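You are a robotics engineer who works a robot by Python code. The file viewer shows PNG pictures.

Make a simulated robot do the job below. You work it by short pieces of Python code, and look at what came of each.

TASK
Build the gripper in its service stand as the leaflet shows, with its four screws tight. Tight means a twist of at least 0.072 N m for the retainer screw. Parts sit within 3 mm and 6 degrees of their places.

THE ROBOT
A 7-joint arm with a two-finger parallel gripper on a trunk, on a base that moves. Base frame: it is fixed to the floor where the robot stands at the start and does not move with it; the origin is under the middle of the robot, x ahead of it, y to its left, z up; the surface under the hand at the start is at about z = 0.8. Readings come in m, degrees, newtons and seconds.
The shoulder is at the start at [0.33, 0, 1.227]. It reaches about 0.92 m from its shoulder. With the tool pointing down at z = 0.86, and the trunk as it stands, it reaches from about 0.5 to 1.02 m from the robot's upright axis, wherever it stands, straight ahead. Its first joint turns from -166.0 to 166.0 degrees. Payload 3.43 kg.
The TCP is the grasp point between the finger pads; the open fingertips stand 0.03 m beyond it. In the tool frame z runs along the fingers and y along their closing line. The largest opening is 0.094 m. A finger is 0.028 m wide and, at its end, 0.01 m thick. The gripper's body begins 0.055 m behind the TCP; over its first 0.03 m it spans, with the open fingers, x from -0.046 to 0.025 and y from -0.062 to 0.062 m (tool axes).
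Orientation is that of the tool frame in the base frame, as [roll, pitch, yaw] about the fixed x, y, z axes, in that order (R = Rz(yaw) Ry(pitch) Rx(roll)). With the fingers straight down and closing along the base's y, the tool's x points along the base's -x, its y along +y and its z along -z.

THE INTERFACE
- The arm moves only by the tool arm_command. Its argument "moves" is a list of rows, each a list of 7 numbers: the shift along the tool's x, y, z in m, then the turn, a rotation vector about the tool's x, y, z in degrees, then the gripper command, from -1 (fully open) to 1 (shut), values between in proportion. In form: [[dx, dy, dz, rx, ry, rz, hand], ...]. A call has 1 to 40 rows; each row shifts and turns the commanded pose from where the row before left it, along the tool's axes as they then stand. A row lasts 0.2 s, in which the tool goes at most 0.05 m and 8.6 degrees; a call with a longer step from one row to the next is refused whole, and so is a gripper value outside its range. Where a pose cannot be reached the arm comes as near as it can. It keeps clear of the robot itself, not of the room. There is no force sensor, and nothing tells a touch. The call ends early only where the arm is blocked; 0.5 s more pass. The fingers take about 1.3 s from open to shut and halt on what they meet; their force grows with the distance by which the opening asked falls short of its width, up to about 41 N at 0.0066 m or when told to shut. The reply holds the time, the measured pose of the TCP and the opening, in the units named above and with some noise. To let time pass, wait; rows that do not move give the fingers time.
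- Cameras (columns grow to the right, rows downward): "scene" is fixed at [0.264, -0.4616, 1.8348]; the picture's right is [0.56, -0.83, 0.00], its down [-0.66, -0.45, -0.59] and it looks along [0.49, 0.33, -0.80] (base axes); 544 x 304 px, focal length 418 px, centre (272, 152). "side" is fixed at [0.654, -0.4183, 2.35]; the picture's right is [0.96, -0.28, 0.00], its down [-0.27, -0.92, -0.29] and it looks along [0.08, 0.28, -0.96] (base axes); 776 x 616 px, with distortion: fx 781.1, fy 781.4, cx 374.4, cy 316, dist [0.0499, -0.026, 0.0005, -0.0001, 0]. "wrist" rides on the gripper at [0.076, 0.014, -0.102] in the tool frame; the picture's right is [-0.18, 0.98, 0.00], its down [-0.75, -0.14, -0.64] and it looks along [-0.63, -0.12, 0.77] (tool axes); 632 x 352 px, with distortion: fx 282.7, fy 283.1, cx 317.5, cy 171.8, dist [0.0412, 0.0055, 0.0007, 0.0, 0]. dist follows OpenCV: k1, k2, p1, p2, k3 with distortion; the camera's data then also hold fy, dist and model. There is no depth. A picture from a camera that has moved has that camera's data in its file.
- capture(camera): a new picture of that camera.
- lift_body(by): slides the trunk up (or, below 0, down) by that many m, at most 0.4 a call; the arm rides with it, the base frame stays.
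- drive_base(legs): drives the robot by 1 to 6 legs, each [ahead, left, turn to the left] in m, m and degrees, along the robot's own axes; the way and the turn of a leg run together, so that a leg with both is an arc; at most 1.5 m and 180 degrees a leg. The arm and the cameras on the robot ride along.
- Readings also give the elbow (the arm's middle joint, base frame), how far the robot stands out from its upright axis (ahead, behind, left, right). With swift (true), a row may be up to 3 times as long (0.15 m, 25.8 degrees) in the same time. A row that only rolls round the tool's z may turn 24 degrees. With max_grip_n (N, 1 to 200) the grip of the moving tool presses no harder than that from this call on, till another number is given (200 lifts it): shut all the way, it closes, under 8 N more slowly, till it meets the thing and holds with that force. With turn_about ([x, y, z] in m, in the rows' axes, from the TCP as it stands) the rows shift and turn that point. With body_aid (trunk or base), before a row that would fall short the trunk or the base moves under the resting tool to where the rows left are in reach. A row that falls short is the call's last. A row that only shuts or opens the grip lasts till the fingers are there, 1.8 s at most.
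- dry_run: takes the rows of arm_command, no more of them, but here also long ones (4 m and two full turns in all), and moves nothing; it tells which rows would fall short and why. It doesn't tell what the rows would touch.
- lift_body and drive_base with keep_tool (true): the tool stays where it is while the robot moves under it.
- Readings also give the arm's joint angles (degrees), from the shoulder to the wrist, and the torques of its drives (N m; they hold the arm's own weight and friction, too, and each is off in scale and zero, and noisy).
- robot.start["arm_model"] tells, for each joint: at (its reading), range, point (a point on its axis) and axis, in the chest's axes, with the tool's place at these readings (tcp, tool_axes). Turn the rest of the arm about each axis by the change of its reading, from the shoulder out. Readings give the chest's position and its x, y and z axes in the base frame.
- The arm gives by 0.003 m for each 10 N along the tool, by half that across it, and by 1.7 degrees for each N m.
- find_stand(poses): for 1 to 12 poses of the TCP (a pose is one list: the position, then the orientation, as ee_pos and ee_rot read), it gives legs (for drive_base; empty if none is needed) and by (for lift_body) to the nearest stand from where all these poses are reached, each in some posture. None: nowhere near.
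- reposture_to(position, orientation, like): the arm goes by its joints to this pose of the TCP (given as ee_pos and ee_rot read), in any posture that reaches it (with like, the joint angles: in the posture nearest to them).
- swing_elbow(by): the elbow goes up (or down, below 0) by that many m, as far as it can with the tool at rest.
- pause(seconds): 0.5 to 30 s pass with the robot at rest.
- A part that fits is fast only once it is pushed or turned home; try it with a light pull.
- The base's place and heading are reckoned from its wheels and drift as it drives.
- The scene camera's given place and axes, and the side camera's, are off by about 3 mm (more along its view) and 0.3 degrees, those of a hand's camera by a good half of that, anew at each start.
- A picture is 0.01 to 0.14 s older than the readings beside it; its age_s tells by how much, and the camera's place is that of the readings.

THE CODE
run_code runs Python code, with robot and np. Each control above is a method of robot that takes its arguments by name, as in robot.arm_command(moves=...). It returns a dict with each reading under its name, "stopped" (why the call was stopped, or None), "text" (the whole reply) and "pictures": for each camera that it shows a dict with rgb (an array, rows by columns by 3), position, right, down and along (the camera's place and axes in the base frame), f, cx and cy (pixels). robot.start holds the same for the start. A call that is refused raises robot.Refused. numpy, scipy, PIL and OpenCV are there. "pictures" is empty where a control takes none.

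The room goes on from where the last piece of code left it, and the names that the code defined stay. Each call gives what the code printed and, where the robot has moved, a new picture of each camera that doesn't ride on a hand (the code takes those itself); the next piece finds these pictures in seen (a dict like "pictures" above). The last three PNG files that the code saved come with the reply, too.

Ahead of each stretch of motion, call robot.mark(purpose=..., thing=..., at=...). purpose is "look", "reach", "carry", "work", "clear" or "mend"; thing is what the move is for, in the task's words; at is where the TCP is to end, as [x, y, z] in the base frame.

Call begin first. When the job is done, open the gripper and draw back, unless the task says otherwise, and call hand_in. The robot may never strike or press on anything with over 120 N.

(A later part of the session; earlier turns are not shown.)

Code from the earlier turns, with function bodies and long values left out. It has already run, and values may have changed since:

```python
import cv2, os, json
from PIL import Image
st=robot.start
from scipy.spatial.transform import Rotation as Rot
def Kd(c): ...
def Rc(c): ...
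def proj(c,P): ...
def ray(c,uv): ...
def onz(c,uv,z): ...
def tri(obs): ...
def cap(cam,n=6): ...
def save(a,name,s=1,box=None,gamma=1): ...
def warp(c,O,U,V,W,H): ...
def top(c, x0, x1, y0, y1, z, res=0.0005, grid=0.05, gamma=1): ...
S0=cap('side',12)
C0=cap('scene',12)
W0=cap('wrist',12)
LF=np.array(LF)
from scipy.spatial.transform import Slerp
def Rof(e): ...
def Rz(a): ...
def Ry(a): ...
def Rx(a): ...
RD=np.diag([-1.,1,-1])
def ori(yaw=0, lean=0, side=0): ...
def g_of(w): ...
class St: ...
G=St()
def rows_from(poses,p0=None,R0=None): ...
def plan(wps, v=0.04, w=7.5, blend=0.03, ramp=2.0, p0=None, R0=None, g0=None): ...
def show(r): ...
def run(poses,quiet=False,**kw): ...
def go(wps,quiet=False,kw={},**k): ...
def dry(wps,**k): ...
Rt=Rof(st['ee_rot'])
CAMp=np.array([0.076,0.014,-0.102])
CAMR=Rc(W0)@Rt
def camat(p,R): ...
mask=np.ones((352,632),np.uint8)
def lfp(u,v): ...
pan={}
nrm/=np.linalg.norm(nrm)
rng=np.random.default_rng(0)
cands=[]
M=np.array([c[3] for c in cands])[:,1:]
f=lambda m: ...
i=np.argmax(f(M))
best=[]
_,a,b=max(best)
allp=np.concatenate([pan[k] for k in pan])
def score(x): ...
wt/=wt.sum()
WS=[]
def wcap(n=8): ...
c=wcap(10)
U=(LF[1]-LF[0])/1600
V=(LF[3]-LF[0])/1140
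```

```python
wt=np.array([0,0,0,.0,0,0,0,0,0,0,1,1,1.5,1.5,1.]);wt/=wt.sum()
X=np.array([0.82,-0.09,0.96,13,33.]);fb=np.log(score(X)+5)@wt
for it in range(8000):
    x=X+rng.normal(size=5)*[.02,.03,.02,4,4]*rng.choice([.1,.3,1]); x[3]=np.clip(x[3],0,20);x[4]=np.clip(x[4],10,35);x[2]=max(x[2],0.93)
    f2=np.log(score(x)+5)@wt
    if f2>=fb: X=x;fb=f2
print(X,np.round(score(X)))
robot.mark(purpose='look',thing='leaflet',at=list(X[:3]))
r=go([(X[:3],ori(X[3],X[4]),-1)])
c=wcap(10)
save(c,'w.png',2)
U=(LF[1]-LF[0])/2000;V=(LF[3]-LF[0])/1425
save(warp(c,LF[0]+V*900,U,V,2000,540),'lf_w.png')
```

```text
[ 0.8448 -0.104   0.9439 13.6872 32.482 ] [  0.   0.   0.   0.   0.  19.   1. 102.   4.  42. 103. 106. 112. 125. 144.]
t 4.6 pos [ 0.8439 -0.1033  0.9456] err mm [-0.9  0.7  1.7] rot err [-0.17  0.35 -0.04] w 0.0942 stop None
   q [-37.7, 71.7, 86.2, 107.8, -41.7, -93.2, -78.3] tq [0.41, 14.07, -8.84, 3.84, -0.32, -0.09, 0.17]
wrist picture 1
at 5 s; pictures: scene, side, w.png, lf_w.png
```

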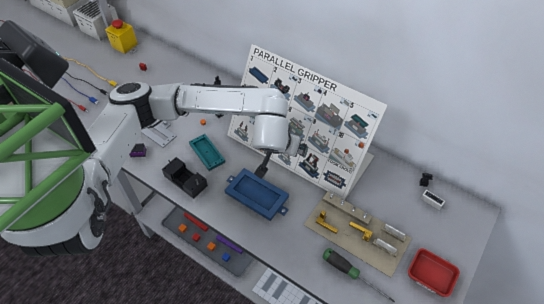

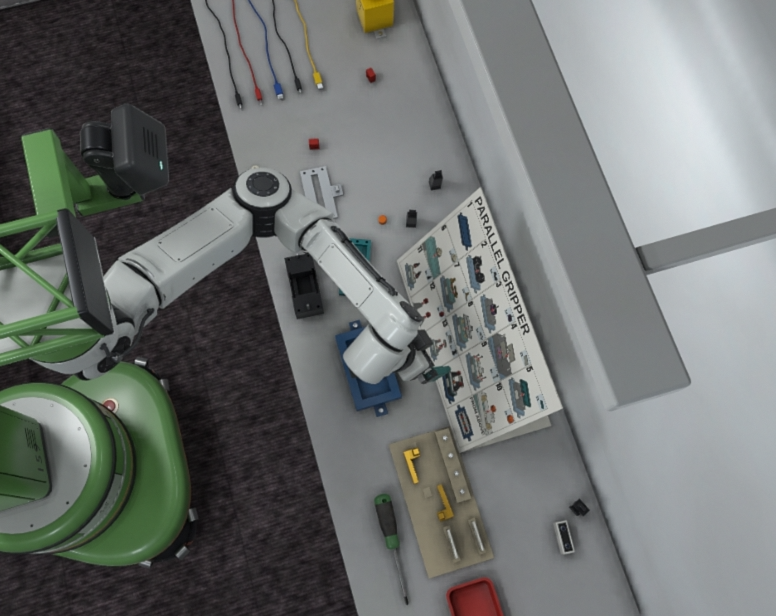

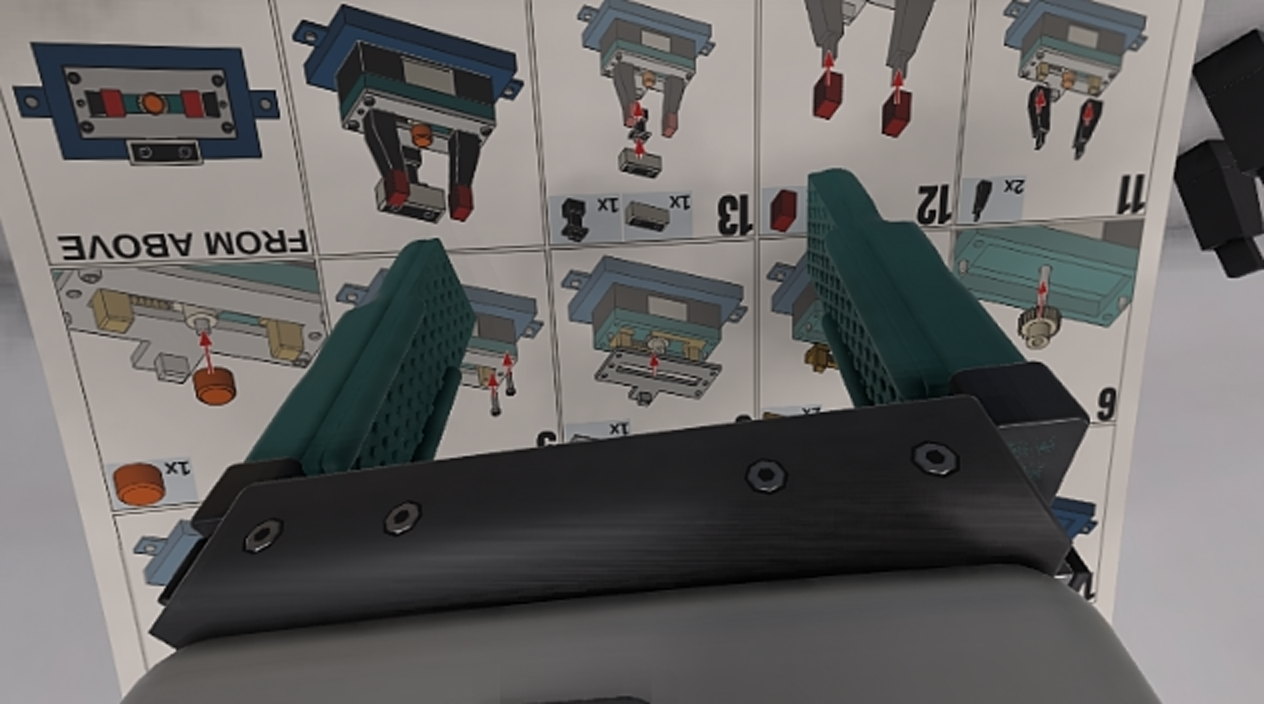

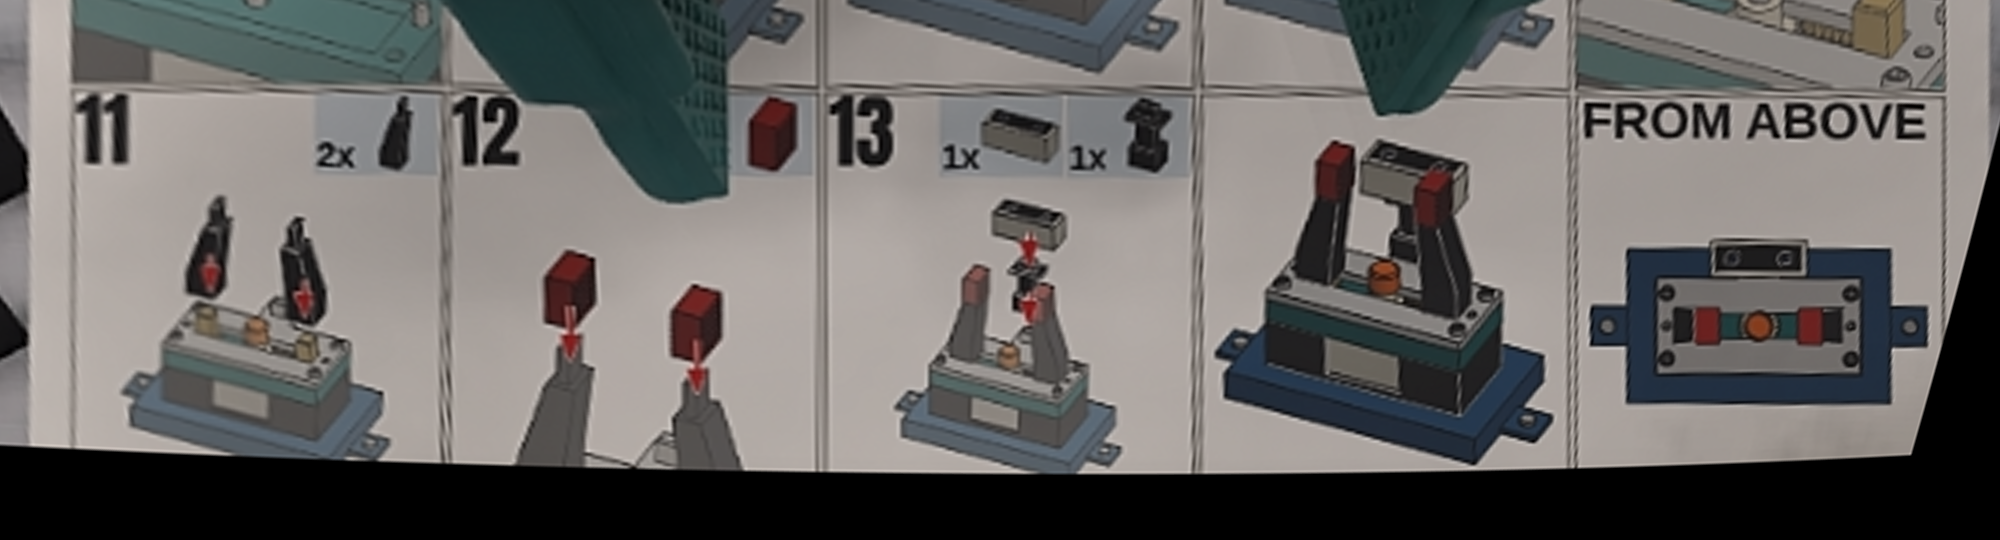

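```python
def panel(c,k,n=600,gamma=0.75):
    i=k-1; u0=38+264*(i%5); v0=103+290*(i//5)
    O=lfp(u0,v0); U=(LF[1]-LF[0])/1400*285/n; V=(LF[3]-LF[0])/1000*285/n*1.0
    im=warp(c,O,U,V,n,int(n*1.04)); return 255*(im/255)**gamma
save(np.vstack([np.hstack([panel(WS[0],2),panel(WS[0],3),panel(WS[0],7)]),np.hstack([panel(WS[1],8),panel(WS[0],9),panel(WS[1],10)])]),'p1.png')
save(np.vstack([np.hstack([panel(WS[1],11),panel(WS[1],12),panel(WS[1],13)]),np.hstack([panel(WS[1],14),panel(WS[1],15),panel(WS[0],6)])]),'p2.png')
```

```text
at 5 s; pictures: p1.png, p2.png
```

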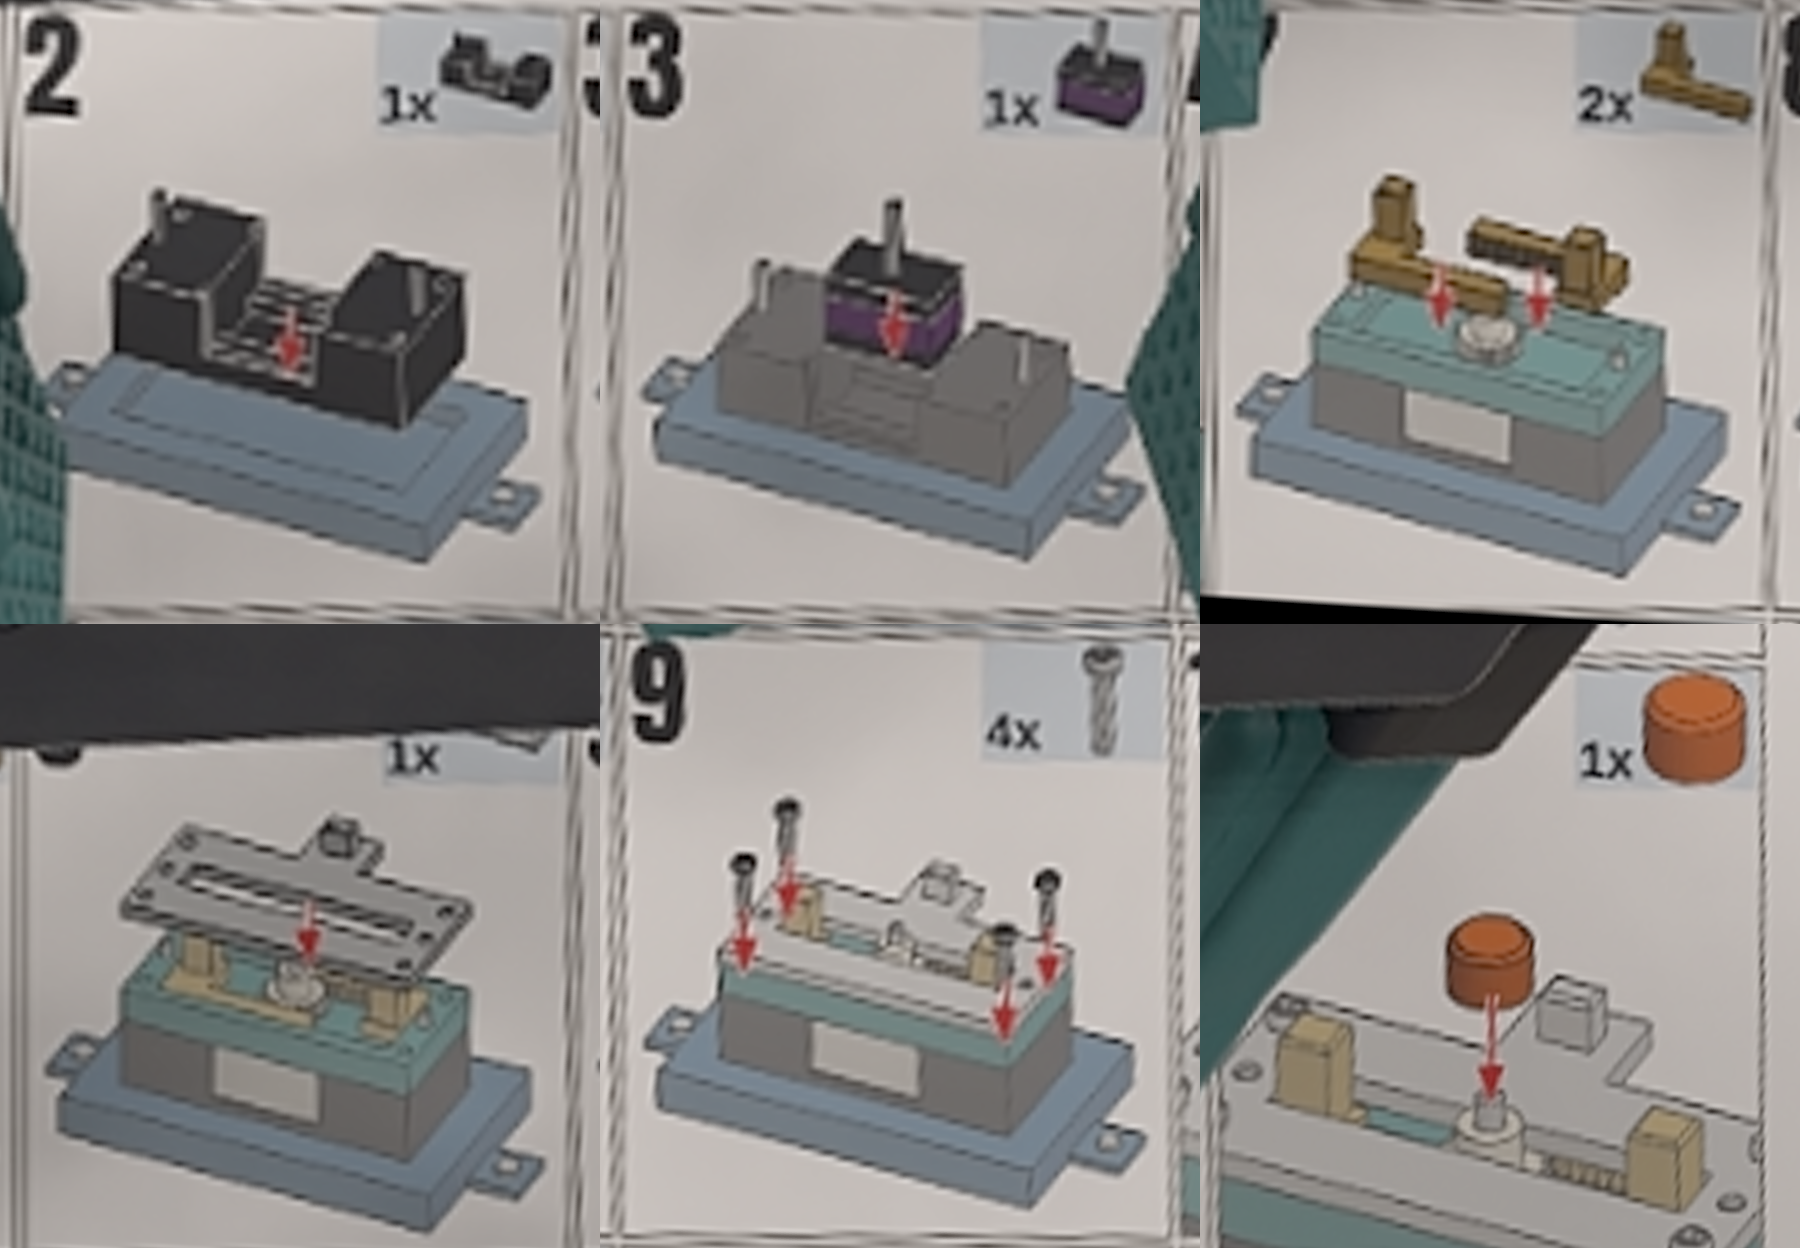

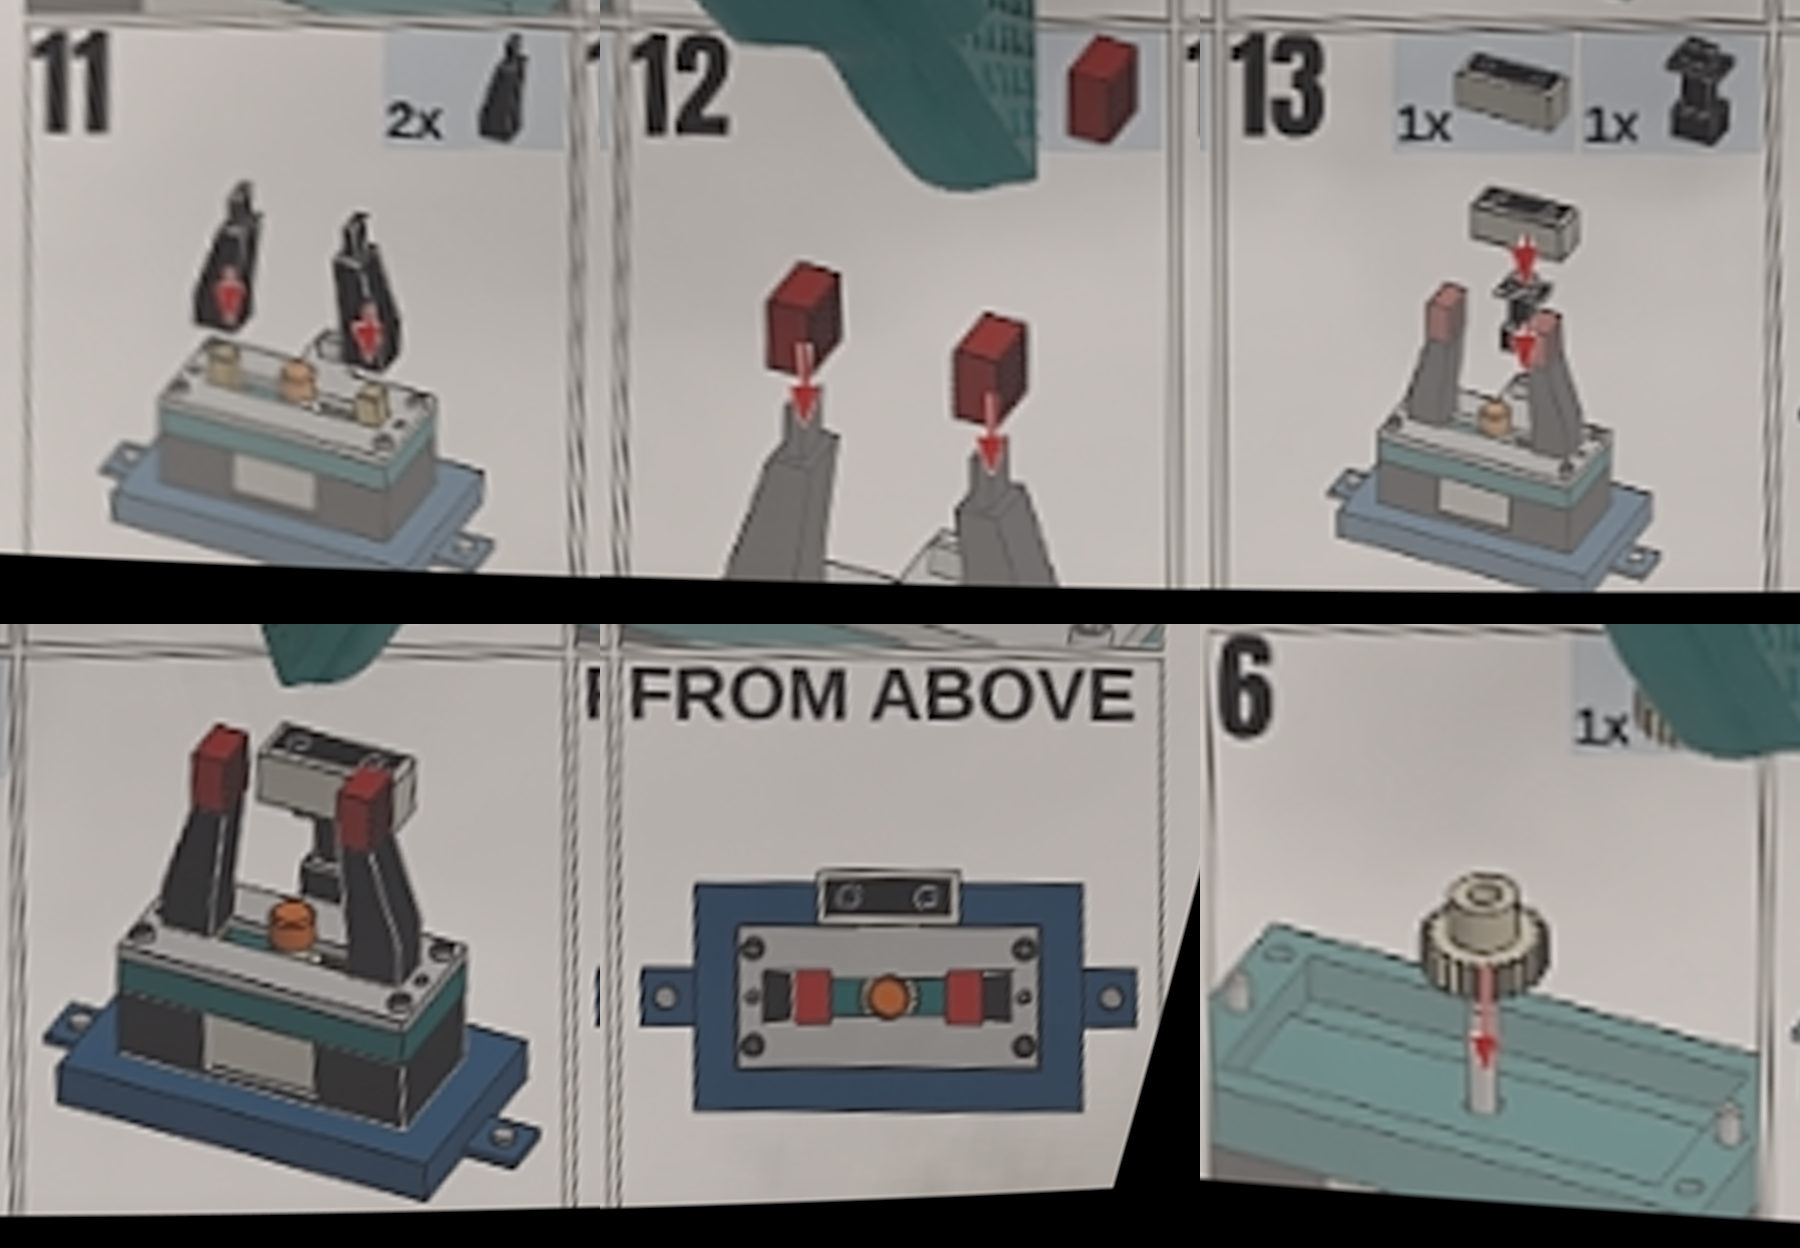

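```python
cs=[robot.capture(camera='wrist')['pictures']['wrist'] for i in range(10)]
print(np.array([np.r_[c['position'],c['along']] for c in cs]))
def crop(c,box,s,name=None,gamma=0.7,pts=None,segs=None,step=10):
    x0,y0,x1,y1=[int(v) for v in box]
    W,H=int((x1-x0)*s),int((y1-y0)*s)
    # output pixel (i,j) = source pixel (x0+i/s, y0+j/s)
    M=np.array([[1/s,0,x0],[0,1/s,y0]],np.float32)
    a=cv2.warpAffine(np.asarray(c['rgb'],np.float32),M,(W,H),flags=cv2.INTER_CUBIC|cv2.WARP_INVERSE_MAP)
    a=(255*(np.clip(a,0,255)/255)**gamma).astype(np.uint8).copy()
    for u in range(-(-x0//step)*step,x1,step):
        q=int((u-x0)*s); cv2.line(a,(q,0),(q,6),(255,255,0),1)
        if u%(2*step)==0: cv2.putText(a,str(u),(q-12,18),0,0.4,(255,255,0),1)
    for v in range(-(-y0//step)*step,y1,step):
        q=int((v-y0)*s); cv2.line(a,(0,q),(6,q),(255,255,0),1)
        if v%(2*step)==0: cv2.putText(a,str(v),(8,q+4),0,0.4,(255,255,0),1)
    if segs is not None:
        for A,B in segs:
            uv=(proj(c,np.linspace(A,B,8))-[x0,y0])*s
            cv2.polylines(a,[np.round(uv*16).astype(np.int32)],False,(0,255,0),1,cv2.LINE_AA,4)
    if pts is not None:
        for uv in (proj(c,pts)-[x0,y0])*s: cv2.drawMarker(a,(int(round(uv[0])),int(round(uv[1]))),(255,0,255),cv2.MARKER_CROSS,9,1)
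    if name: Image.fromarray(a).save(name)
    return a
crop(W0,(80,20,460,170),4.5,'a.png')
crop(S0,(270,150,420,430),5,'b.png')
crop(C0,(110,105,300,230),8,'c.png')
```

```text
[[ 0.7261 -0.1154  0.9888  0.9435  0.1051 -0.3142]
 [ 0.7261 -0.1154  0.9888  0.9435  0.1051 -0.3142]
 [ 0.7261 -0.1154  0.9888  0.9435  0.1051 -0.3142]
 [ 0.7261 -0.1154  0.9888  0.9435  0.1051 -0.3142]
 [ 0.7261 -0.1154  0.9888  0.9435  0.1051 -0.3142]
 [ 0.7261 -0.1154  0.9888  0.9435  0.1051 -0.3142]
 [ 0.7261 -0.1154  0.9888  0.9435  0.1051 -0.3142]
 [ 0.7261 -0.1154  0.9888  0.9435  0.1051 -0.3142]
 [ 0.7261 -0.1154  0.9888  0.9435  0.1051 -0.3142]
 [ 0.7261 -0.1154  0.9888  0.9435  0.1051 -0.3142]]
at 5 s; pictures: a.png, b.png, c.png
```

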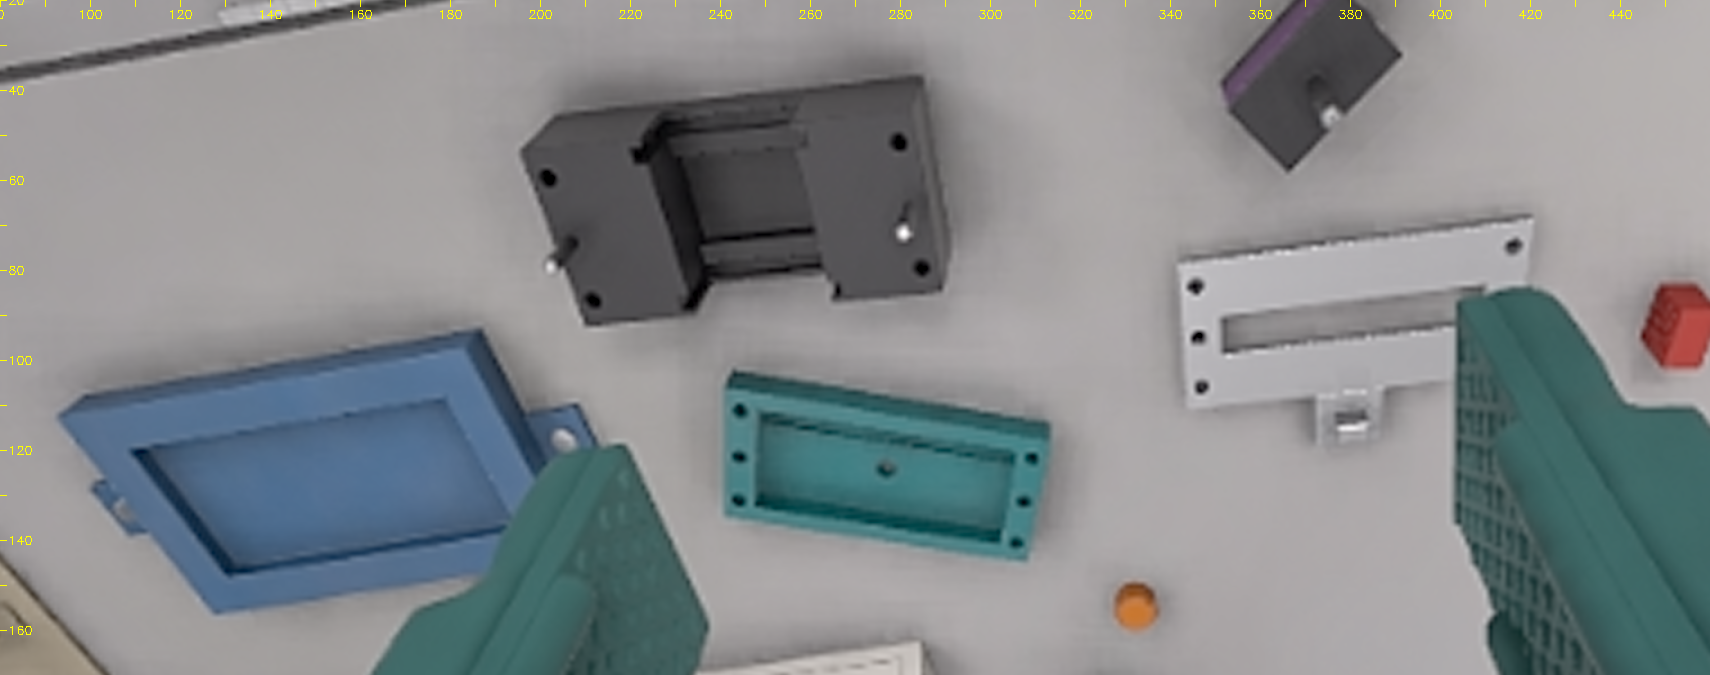

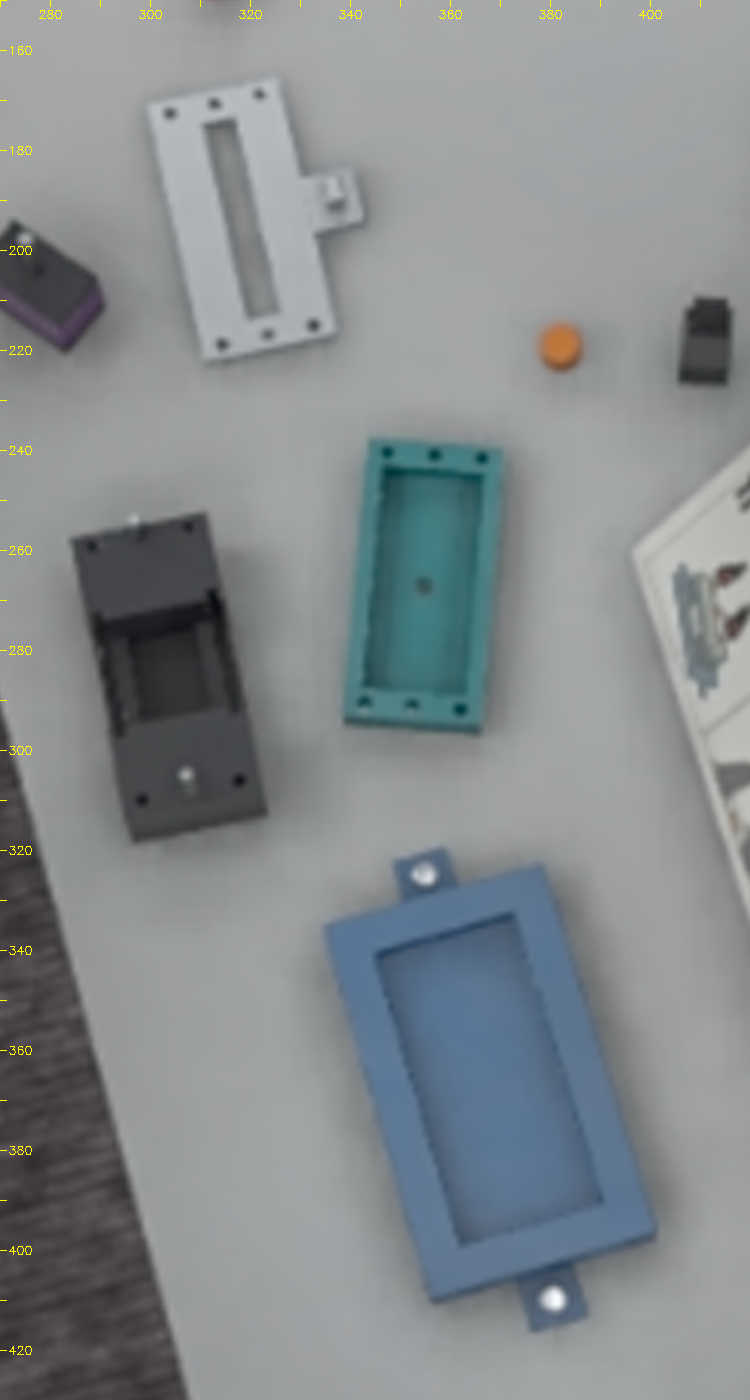

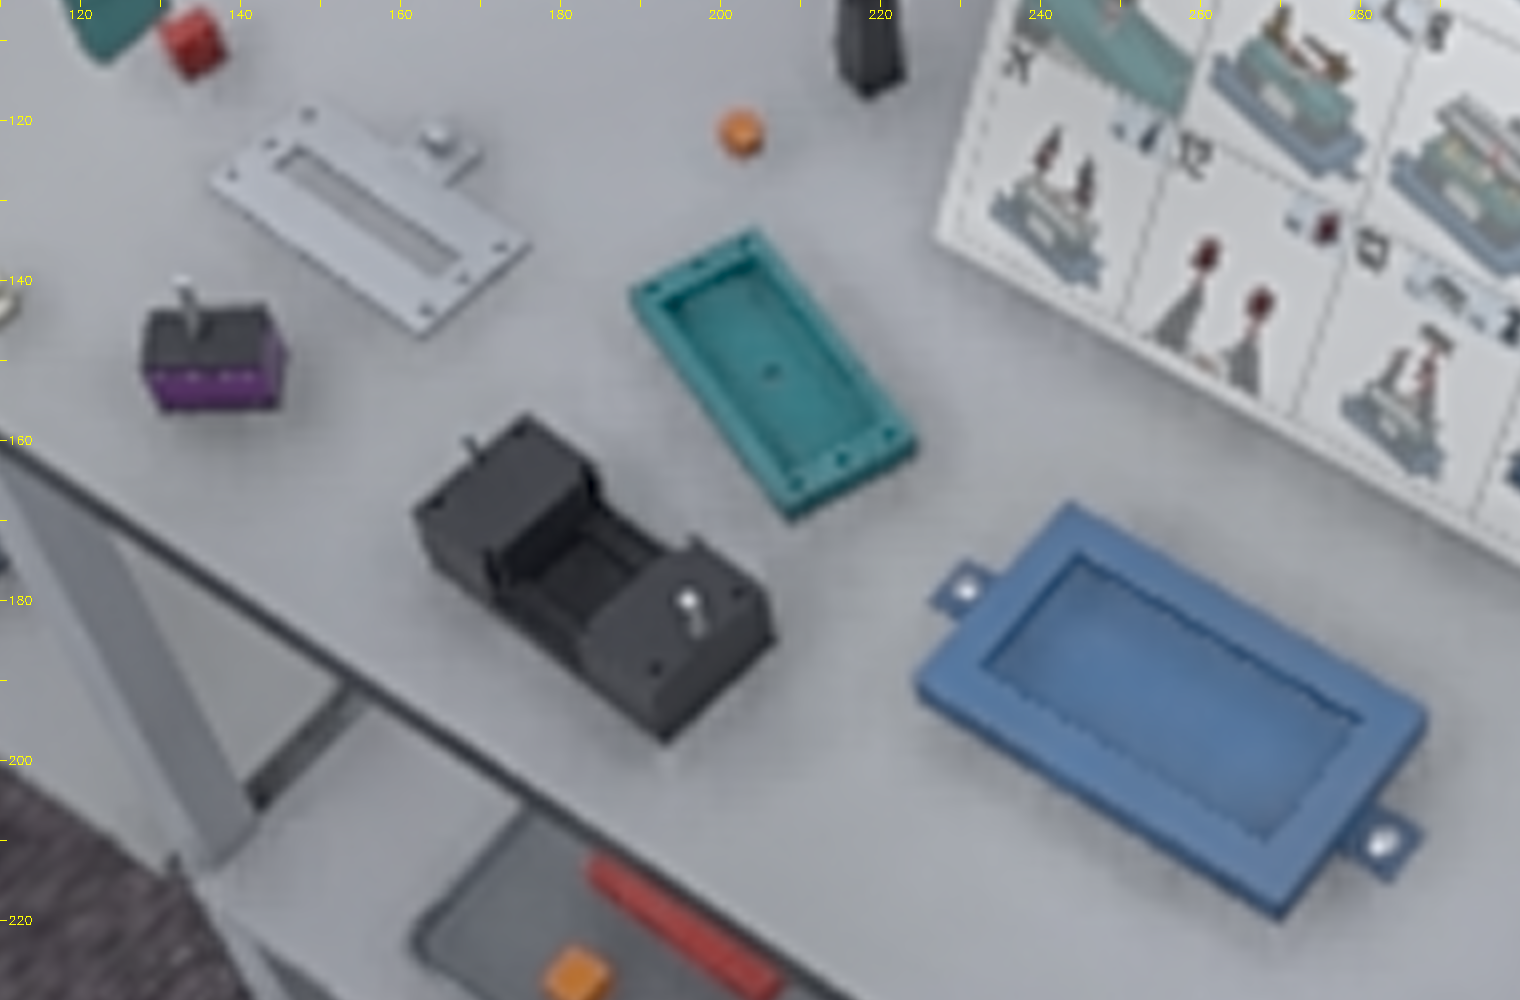

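```python
W0['meas']=(np.array(st['ee_pos']),Rof(st['ee_rot'])); W0['cmd']=W0['meas']
for c in [W0]+WS:
    for key in('meas','cmd'):
        p,R=c[key]; print(key,R.T@(c['position']-p)*1000, Rot.from_matrix(CAMR.T@(Rc(c)@R)).as_rotvec(degrees=True))
def px(box,s,pts): return {k:np.array(v)/s+box for k,v in pts.items()}
oW=px((80,20),4.5,dict(h1=(548,177),h2=(593,300),h3=(899,142),h4=(922,267),p1=(552,265),p2=(904,232),g1=(740,411),g2=(739,456),g3=(738,500),g4=(1032,458),g5=(1024,501),g6=(1016,542),g0=(886,467),
  r1=(1196,286),r2=(1198,337),r3=(1202,387),r4=(1514,246),m=(1331,117),s1=(132,451),s2=(230,575),s3=(448,398),o1=(59,415),o2=(216,613),o3=(466,347),b2=(563,439)))
oS=px((270,150),5,dict(h1=(142,799),h2=(239,780),h3=(91,545),h4=(189,526),p1=(187,775),p2=(134,521),g1=(365,702),g2=(412,705),g3=(460,708),g4=(387,453),g5=(435,455),g6=(482,457),g0=(424,585),
  r1=(222,344),r2=(268,334),r3=(314,325),r4=(170,113),m=(25,238),s1=(460,1246),s2=(604,1203),s3=(375,954),s4=(515,911),o3=(325,927),b2=(424,874),b1=(553,1299)))
oC=px((110,105),8,dict(h1=(656,667),h2=(738,593),h3=(438,503),h4=(520,428),p1=(688,600),g1=(797,483),g2=(843,459),g3=(889,434),g4=(653,289),g5=(699,265),g6=(745,242),g0=(772,372),
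  r1=(426,311),r2=(464,279),r3=(501,246),r4=(233,175),m=(182,281),s1=(1266,843),s2=(1364,719),s3=(980,663),s4=(1079,553),o3=(914,679),b2=(967,591),b1=(1382,843)))
from scipy.optimize import least_squares
def adj(c,d):
    # d: shift (m) and turn (rad) in the camera's own axes
    M=Rc(c); o=dict(c); o['position']=c['position']+d[:3]@M
    M2=Rot.from_rotvec(d[3:6]).as_matrix().T@M; o['right'],o['down'],o['along']=M2; return o
names=sorted(k for k in set(oW)|set(oS)|set(oC) if (k in oW)+(k in oS)+(k in oC)>=2)
P0=np.array([tri([(c,o[k]) for c,o in((W0,oW),(S0,oS),(C0,oC)) if k in o])[0] for k in names])
def res(x):
    out=[x[0:3]/.0018,x[3:6]/.0035,x[6:9]/.003,x[9:12]/.005,x[12:15]/.003,x[15:18]/.005]; P=x[18:].reshape(-1,3)
    for j,(c,o) in enumerate(((W0,oW),(S0,oS),(C0,oC))):
        cc=adj(c,x[6*j:6*j+6]); idx=[i for i,k in enumerate(names) if k in o]
        out.append(((proj(cc,P[idx])-np.array([o[names[i]] for i in idx]))/0.25).ravel())
    return np.concatenate(out)
s=least_squares(res,np.r_[np.zeros(18),P0.ravel()],loss='soft_l1',x_scale=0.001)
print(s.x[:18].reshape(3,6)*[1000,1000,1000,57.3,57.3,57.3],np.std(s.fun))
PT=dict(zip(names,s.x[18:].reshape(-1,3)))
for k in names: print(k,PT[k])
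dW,dS,dC=s.x[:18].reshape(3,6)
```

```text
meas [  75.2227   15.8774 -101.6039] [0. 0. 0.]
cmd [  75.2227   15.8774 -101.6039] [0. 0. 0.]
meas [  75.4146   15.6768 -101.9373] [ 0.2518  0.0291 -0.0716]
cmd [  74.3831   15.3532 -102.9709] [ 0.1559 -0.2704 -0.2479]
meas [ 76.423   15.9711 -98.9643] [ 0.1322  0.076  -0.1552]
cmd [  75.4364   16.9754 -101.2604] [ 0.0385 -0.3058 -0.1444]
[[ 0.2    -0.2746 -0.5323 -0.1211  0.0173  0.016 ]
 [ 1.6824  1.451   0.0328 -0.2414  0.1378  0.1452]
 [-0.4865 -0.4508  0.5805 -0.0729 -0.0062 -0.0986]] 0.49503519879001406
b1 [ 0.7453 -0.1702  0.7989]
b2 [0.7448 0.0121 0.804 ]
g0 [0.7798 0.1332 0.8047]
g1 [0.7414 0.0878 0.8134]
g2 [0.7597 0.0808 0.8135]
g3 [0.7783 0.0736 0.814 ]
g4 [0.7813 0.1923 0.8127]
g5 [0.8002 0.1854 0.8126]
g6 [0.8188 0.1782 0.8129]
h1 [0.6422 0.0661 0.837 ]
h2 [0.6822 0.0627 0.8368]
h3 [0.6511 0.1777 0.8368]
h4 [0.6913 0.1744 0.8367]
m [0.66   0.3063 0.8636]
o3 [ 0.6992 -0.0004  0.8138]
p1 [0.6622 0.0643 0.8569]
p2 [0.6712 0.1756 0.8573]
r1 [0.728  0.2638 0.8039]
r2 [0.7479 0.2624 0.8038]
r3 [0.7682 0.2614 0.8038]
r4 [0.7353 0.3759 0.8028]
s1 [ 0.7155 -0.142   0.8156]
s2 [ 0.775 -0.142  0.815]
s3 [ 0.7165 -0.0166  0.8145]
s4 [ 0.7757 -0.016   0.8129]
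at 5 s; pictures: none, as the robot has not moved
```

```python
print(robot.dry_run(moves=[[0,0,0,0,0,0,-1]]).keys())
A=[]
for i in range(5):
    r=robot.pause(seconds=0.5); c=robot.capture(camera='wrist')['pictures']['wrist']
    print(r['time'],r['ee_pos'],r['ee_rot'],r['joint angles'],r['joint torques'],r['chest position'],r['width'],c['position'],c['along'])
print(G.p,Rot.from_matrix(G.R).as_euler('xyz',degrees=True))
```

```text
dict_keys(['stopped', 'text', 'every row is in reach', 'pictures'])
5.1 [0.8441, -0.103, 0.9459] [-179.9, 32.1, -166.3] [-37.8, 71.7, 86.2, 107.8, -41.8, -93.2, -78.2] [1.28, 14.25, -8.44, 3.97, -0.17, -0.11, 0.17] [0.3291, -0.0001, 1.2255] 0.0942 [ 0.7263 -0.1151  0.9892] [ 0.9434  0.1049 -0.3145]
5.6 [0.8441, -0.103, 0.946] [-179.9, 32.1, -166.3] [-37.8, 71.7, 86.2, 107.8, -41.8, -93.2, -78.2] [1.29, 13.71, -8.56, 3.98, -0.16, -0.06, 0.09] [0.3291, -0.0, 1.2255] 0.0942 [ 0.7263 -0.1151  0.9892] [ 0.9434  0.1049 -0.3146]
6.1 [0.8441, -0.103, 0.946] [-179.9, 32.1, -166.3] [-37.8, 71.7, 86.2, 107.8, -41.8, -93.2, -78.2] [1.54, 13.8, -8.87, 3.8, -0.16, -0.12, 0.13] [0.3291, -0.0, 1.2255] 0.0942 [ 0.7263 -0.1151  0.9892] [ 0.9434  0.1049 -0.3146]
6.6 [0.8441, -0.103, 0.9459] [-179.9, 32.1, -166.3] [-37.8, 71.7, 86.2, 107.8, -41.8, -93.2, -78.2] [1.46, 13.94, -8.85, 4.07, -0.25, -0.02, 0.2] [0.3291, -0.0, 1.2255] 0.0942 [ 0.7263 -0.1151  0.9892] [ 0.9434  0.1048 -0.3146]
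7.1 [0.8441, -0.103, 0.946] [-179.9, 32.1, -166.3] [-37.8, 71.7, 86.2, 107.8, -41.8, -93.2, -78.2] [1.27, 13.56, -8.86, 4.12, -0.3, -0.07, 0.09] [0.3291, -0.0, 1.2255] 0.0942 [ 0.7263 -0.1151  0.9892] [ 0.9434  0.1049 -0.3146]
[ 0.8448 -0.104   0.9439] [-180.       32.482  -166.3128]
at 7 s; pictures: scene, side
```

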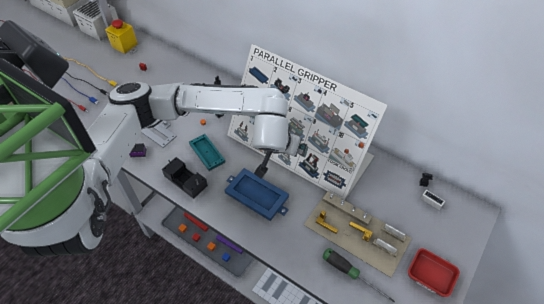

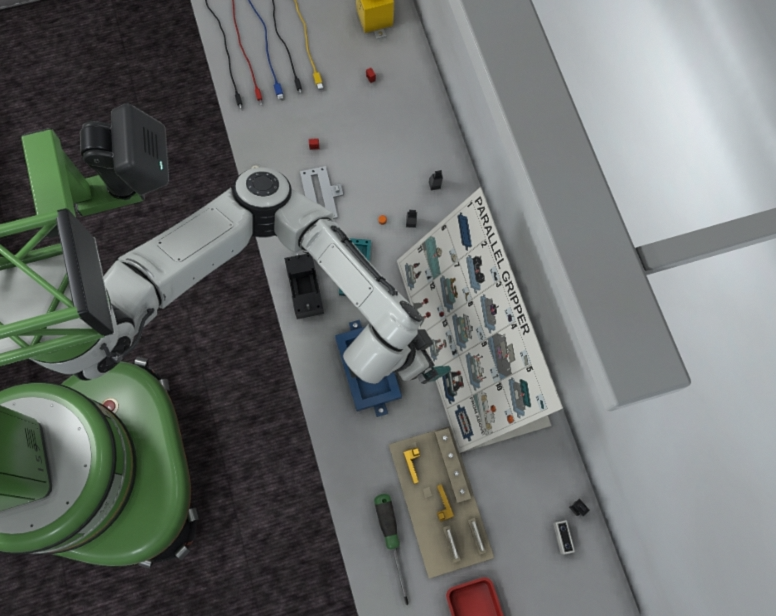

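```python
def vis(p,R,P):
    uv=proj(camat(np.array(p),R),P); ok=(uv[:,0]>1)&(uv[:,0]<630)&(uv[:,1]>1)&(uv[:,1]<350)
    ii=np.clip(uv,0,[631,351]).astype(int); return (ok&(mask[ii[:,1],ii[:,0]]>0)).astype(int)
P=np.array([PT[k] for k in ['s1','s2','s3','s4','b1','b2','h1','h2','h3','h4','g0']])
pa=G.p;Ra=G.R;pb=np.array([0.6696,0.156,0.92]);Rb=ori(-94.6)
sl=Slerp([0,1],Rot.from_matrix([Ra,Rb]))
for t in np.arange(0.3,1.01,0.1):
    for dz in (0,0.03):
        p=pa+(pb-pa)*t+[0,0,dz];print(round(t,1),p,vis(p,sl([t]).as_matrix()[0],P))
```

```text
0.3 [ 0.7922 -0.026   0.9367] [0 1 0 0 1 0 0 0 0 0 0]
0.3 [ 0.7922 -0.026   0.9667] [0 1 0 0 1 0 0 0 0 0 0]
0.4 [0.7747 0.     0.9343] [1 1 0 1 1 0 0 0 0 0 0]
0.4 [0.7747 0.     0.9643] [1 1 0 1 1 0 0 0 0 0 0]
0.5 [0.7572 0.026  0.9319] [1 0 1 1 0 1 0 0 0 0 0]
0.5 [0.7572 0.026  0.9619] [1 0 1 1 1 1 0 0 0 0 0]
0.6 [0.7397 0.052  0.9296] [0 1 1 1 0 1 0 0 0 0 0]
0.6 [0.7397 0.052  0.9596] [0 1 1 1 0 1 0 0 0 0 0]
0.7 [0.7222 0.078  0.9272] [1 0 1 1 0 1 1 1 0 0 0]
0.7 [0.7222 0.078  0.9572] [1 1 1 1 1 1 1 1 0 0 0]
0.8 [0.7046 0.104  0.9248] [0 0 1 1 0 1 1 1 0 0 1]
0.8 [0.7046 0.104  0.9548] [0 0 1 1 0 1 1 1 0 0 1]
0.9 [0.6871 0.13   0.9224] [0 0 1 1 0 1 1 1 1 0 1]
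0.9 [0.6871 0.13   0.9524] [0 0 1 1 0 1 1 1 0 0 1]
Traceback (most recent call last):
  File "code11", line 10, in <module>
    p=pa+(pb-pa)*t+[0,0,dz];print(round(t,1),p,vis(p,sl([t]).as_matrix()[0],P))
                                                     ~~^^^^^
ValueError: Interpolation times must be within the range [0, 1], both inclusive.
at 7 s; pictures: none, as the robot has not moved
```

```python
robot.mark(purpose='reach',thing='housing',at=[0.6696,0.156,0.843])
r=go([([0.722,0.078,0.957],sl([0.7]).as_matrix()[0],-1)])
c=wcap()
def rel(c):
    for key in('meas','cmd'):
        p,R=c[key]; print(key,R.T@(c['position']-p)*1000, Rot.from_matrix(CAMR.T@(Rc(c)@R)).as_rotvec(degrees=True))
rel(c)
crop(c,(0,0,632,250),2.7,'a.png',pts=np.array(list(PT.values())),step=20)
```

```text
t 10.3 pos [0.7205 0.08   0.9564] err mm [-1.5  2.  -0.6] rot err [-0.45  0.1   0.19] w 0.0942 stop None
   q [-74.3, 81.7, 94.7, 117.4, -77.2, -78.9, 19.0] tq [0.32, 12.78, -8.77, 2.87, -0.88, -0.1, 0.2]
wrist picture 2
meas [  75.9241   15.0916 -102.8576] [ 0.1417 -0.0014  0.0224]
cmd [  79.1002   14.6998 -102.1963] [-0.1103  0.323   0.2991]
at 10 s; pictures: scene, side, a.png
```

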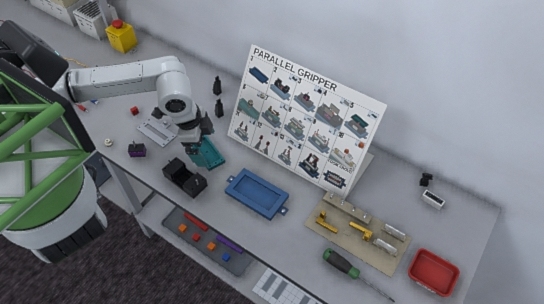

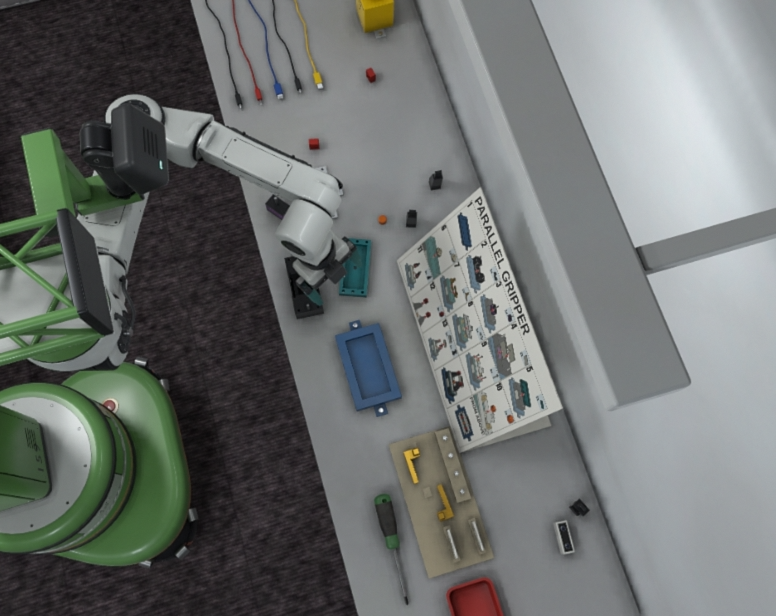

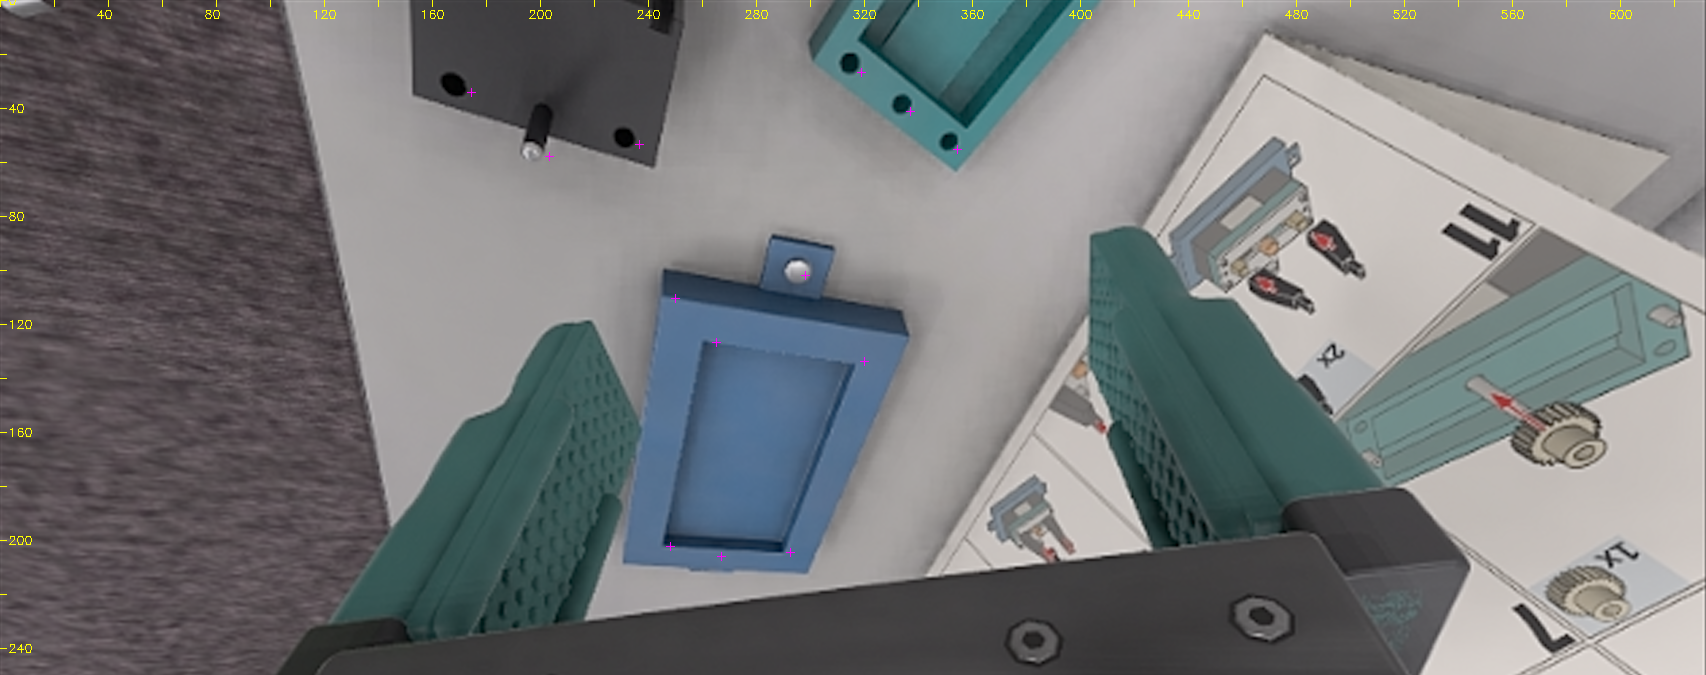

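```python
r=go([([0.668,0.156,0.91],ori(-94.6),-1)])
c=wcap();rel(c)
crop(c,(0,0,632,250),2.7,'a.png',pts=np.array(list(PT.values())),step=20)
```

```text
t 12.3 pos [0.6658 0.1565 0.9114] err mm [-2.2  0.5  1.4] rot err [-0.19  0.12  0.1 ] w 0.0942 stop None
   q [-83.1, 81.7, 102.2, 114.8, -77.5, -82.5, 61.1] tq [1.6, 13.21, -8.44, 3.49, -0.77, -0.2, 0.18]
wrist picture 3
meas [  78.0009   14.0186 -101.6975] [ 0.1436  0.1217 -0.021 ]
cmd [  78.702    11.8263 -102.8   ] [0.044  0.3216 0.0792]
at 12 s; pictures: scene, side, a.png
```

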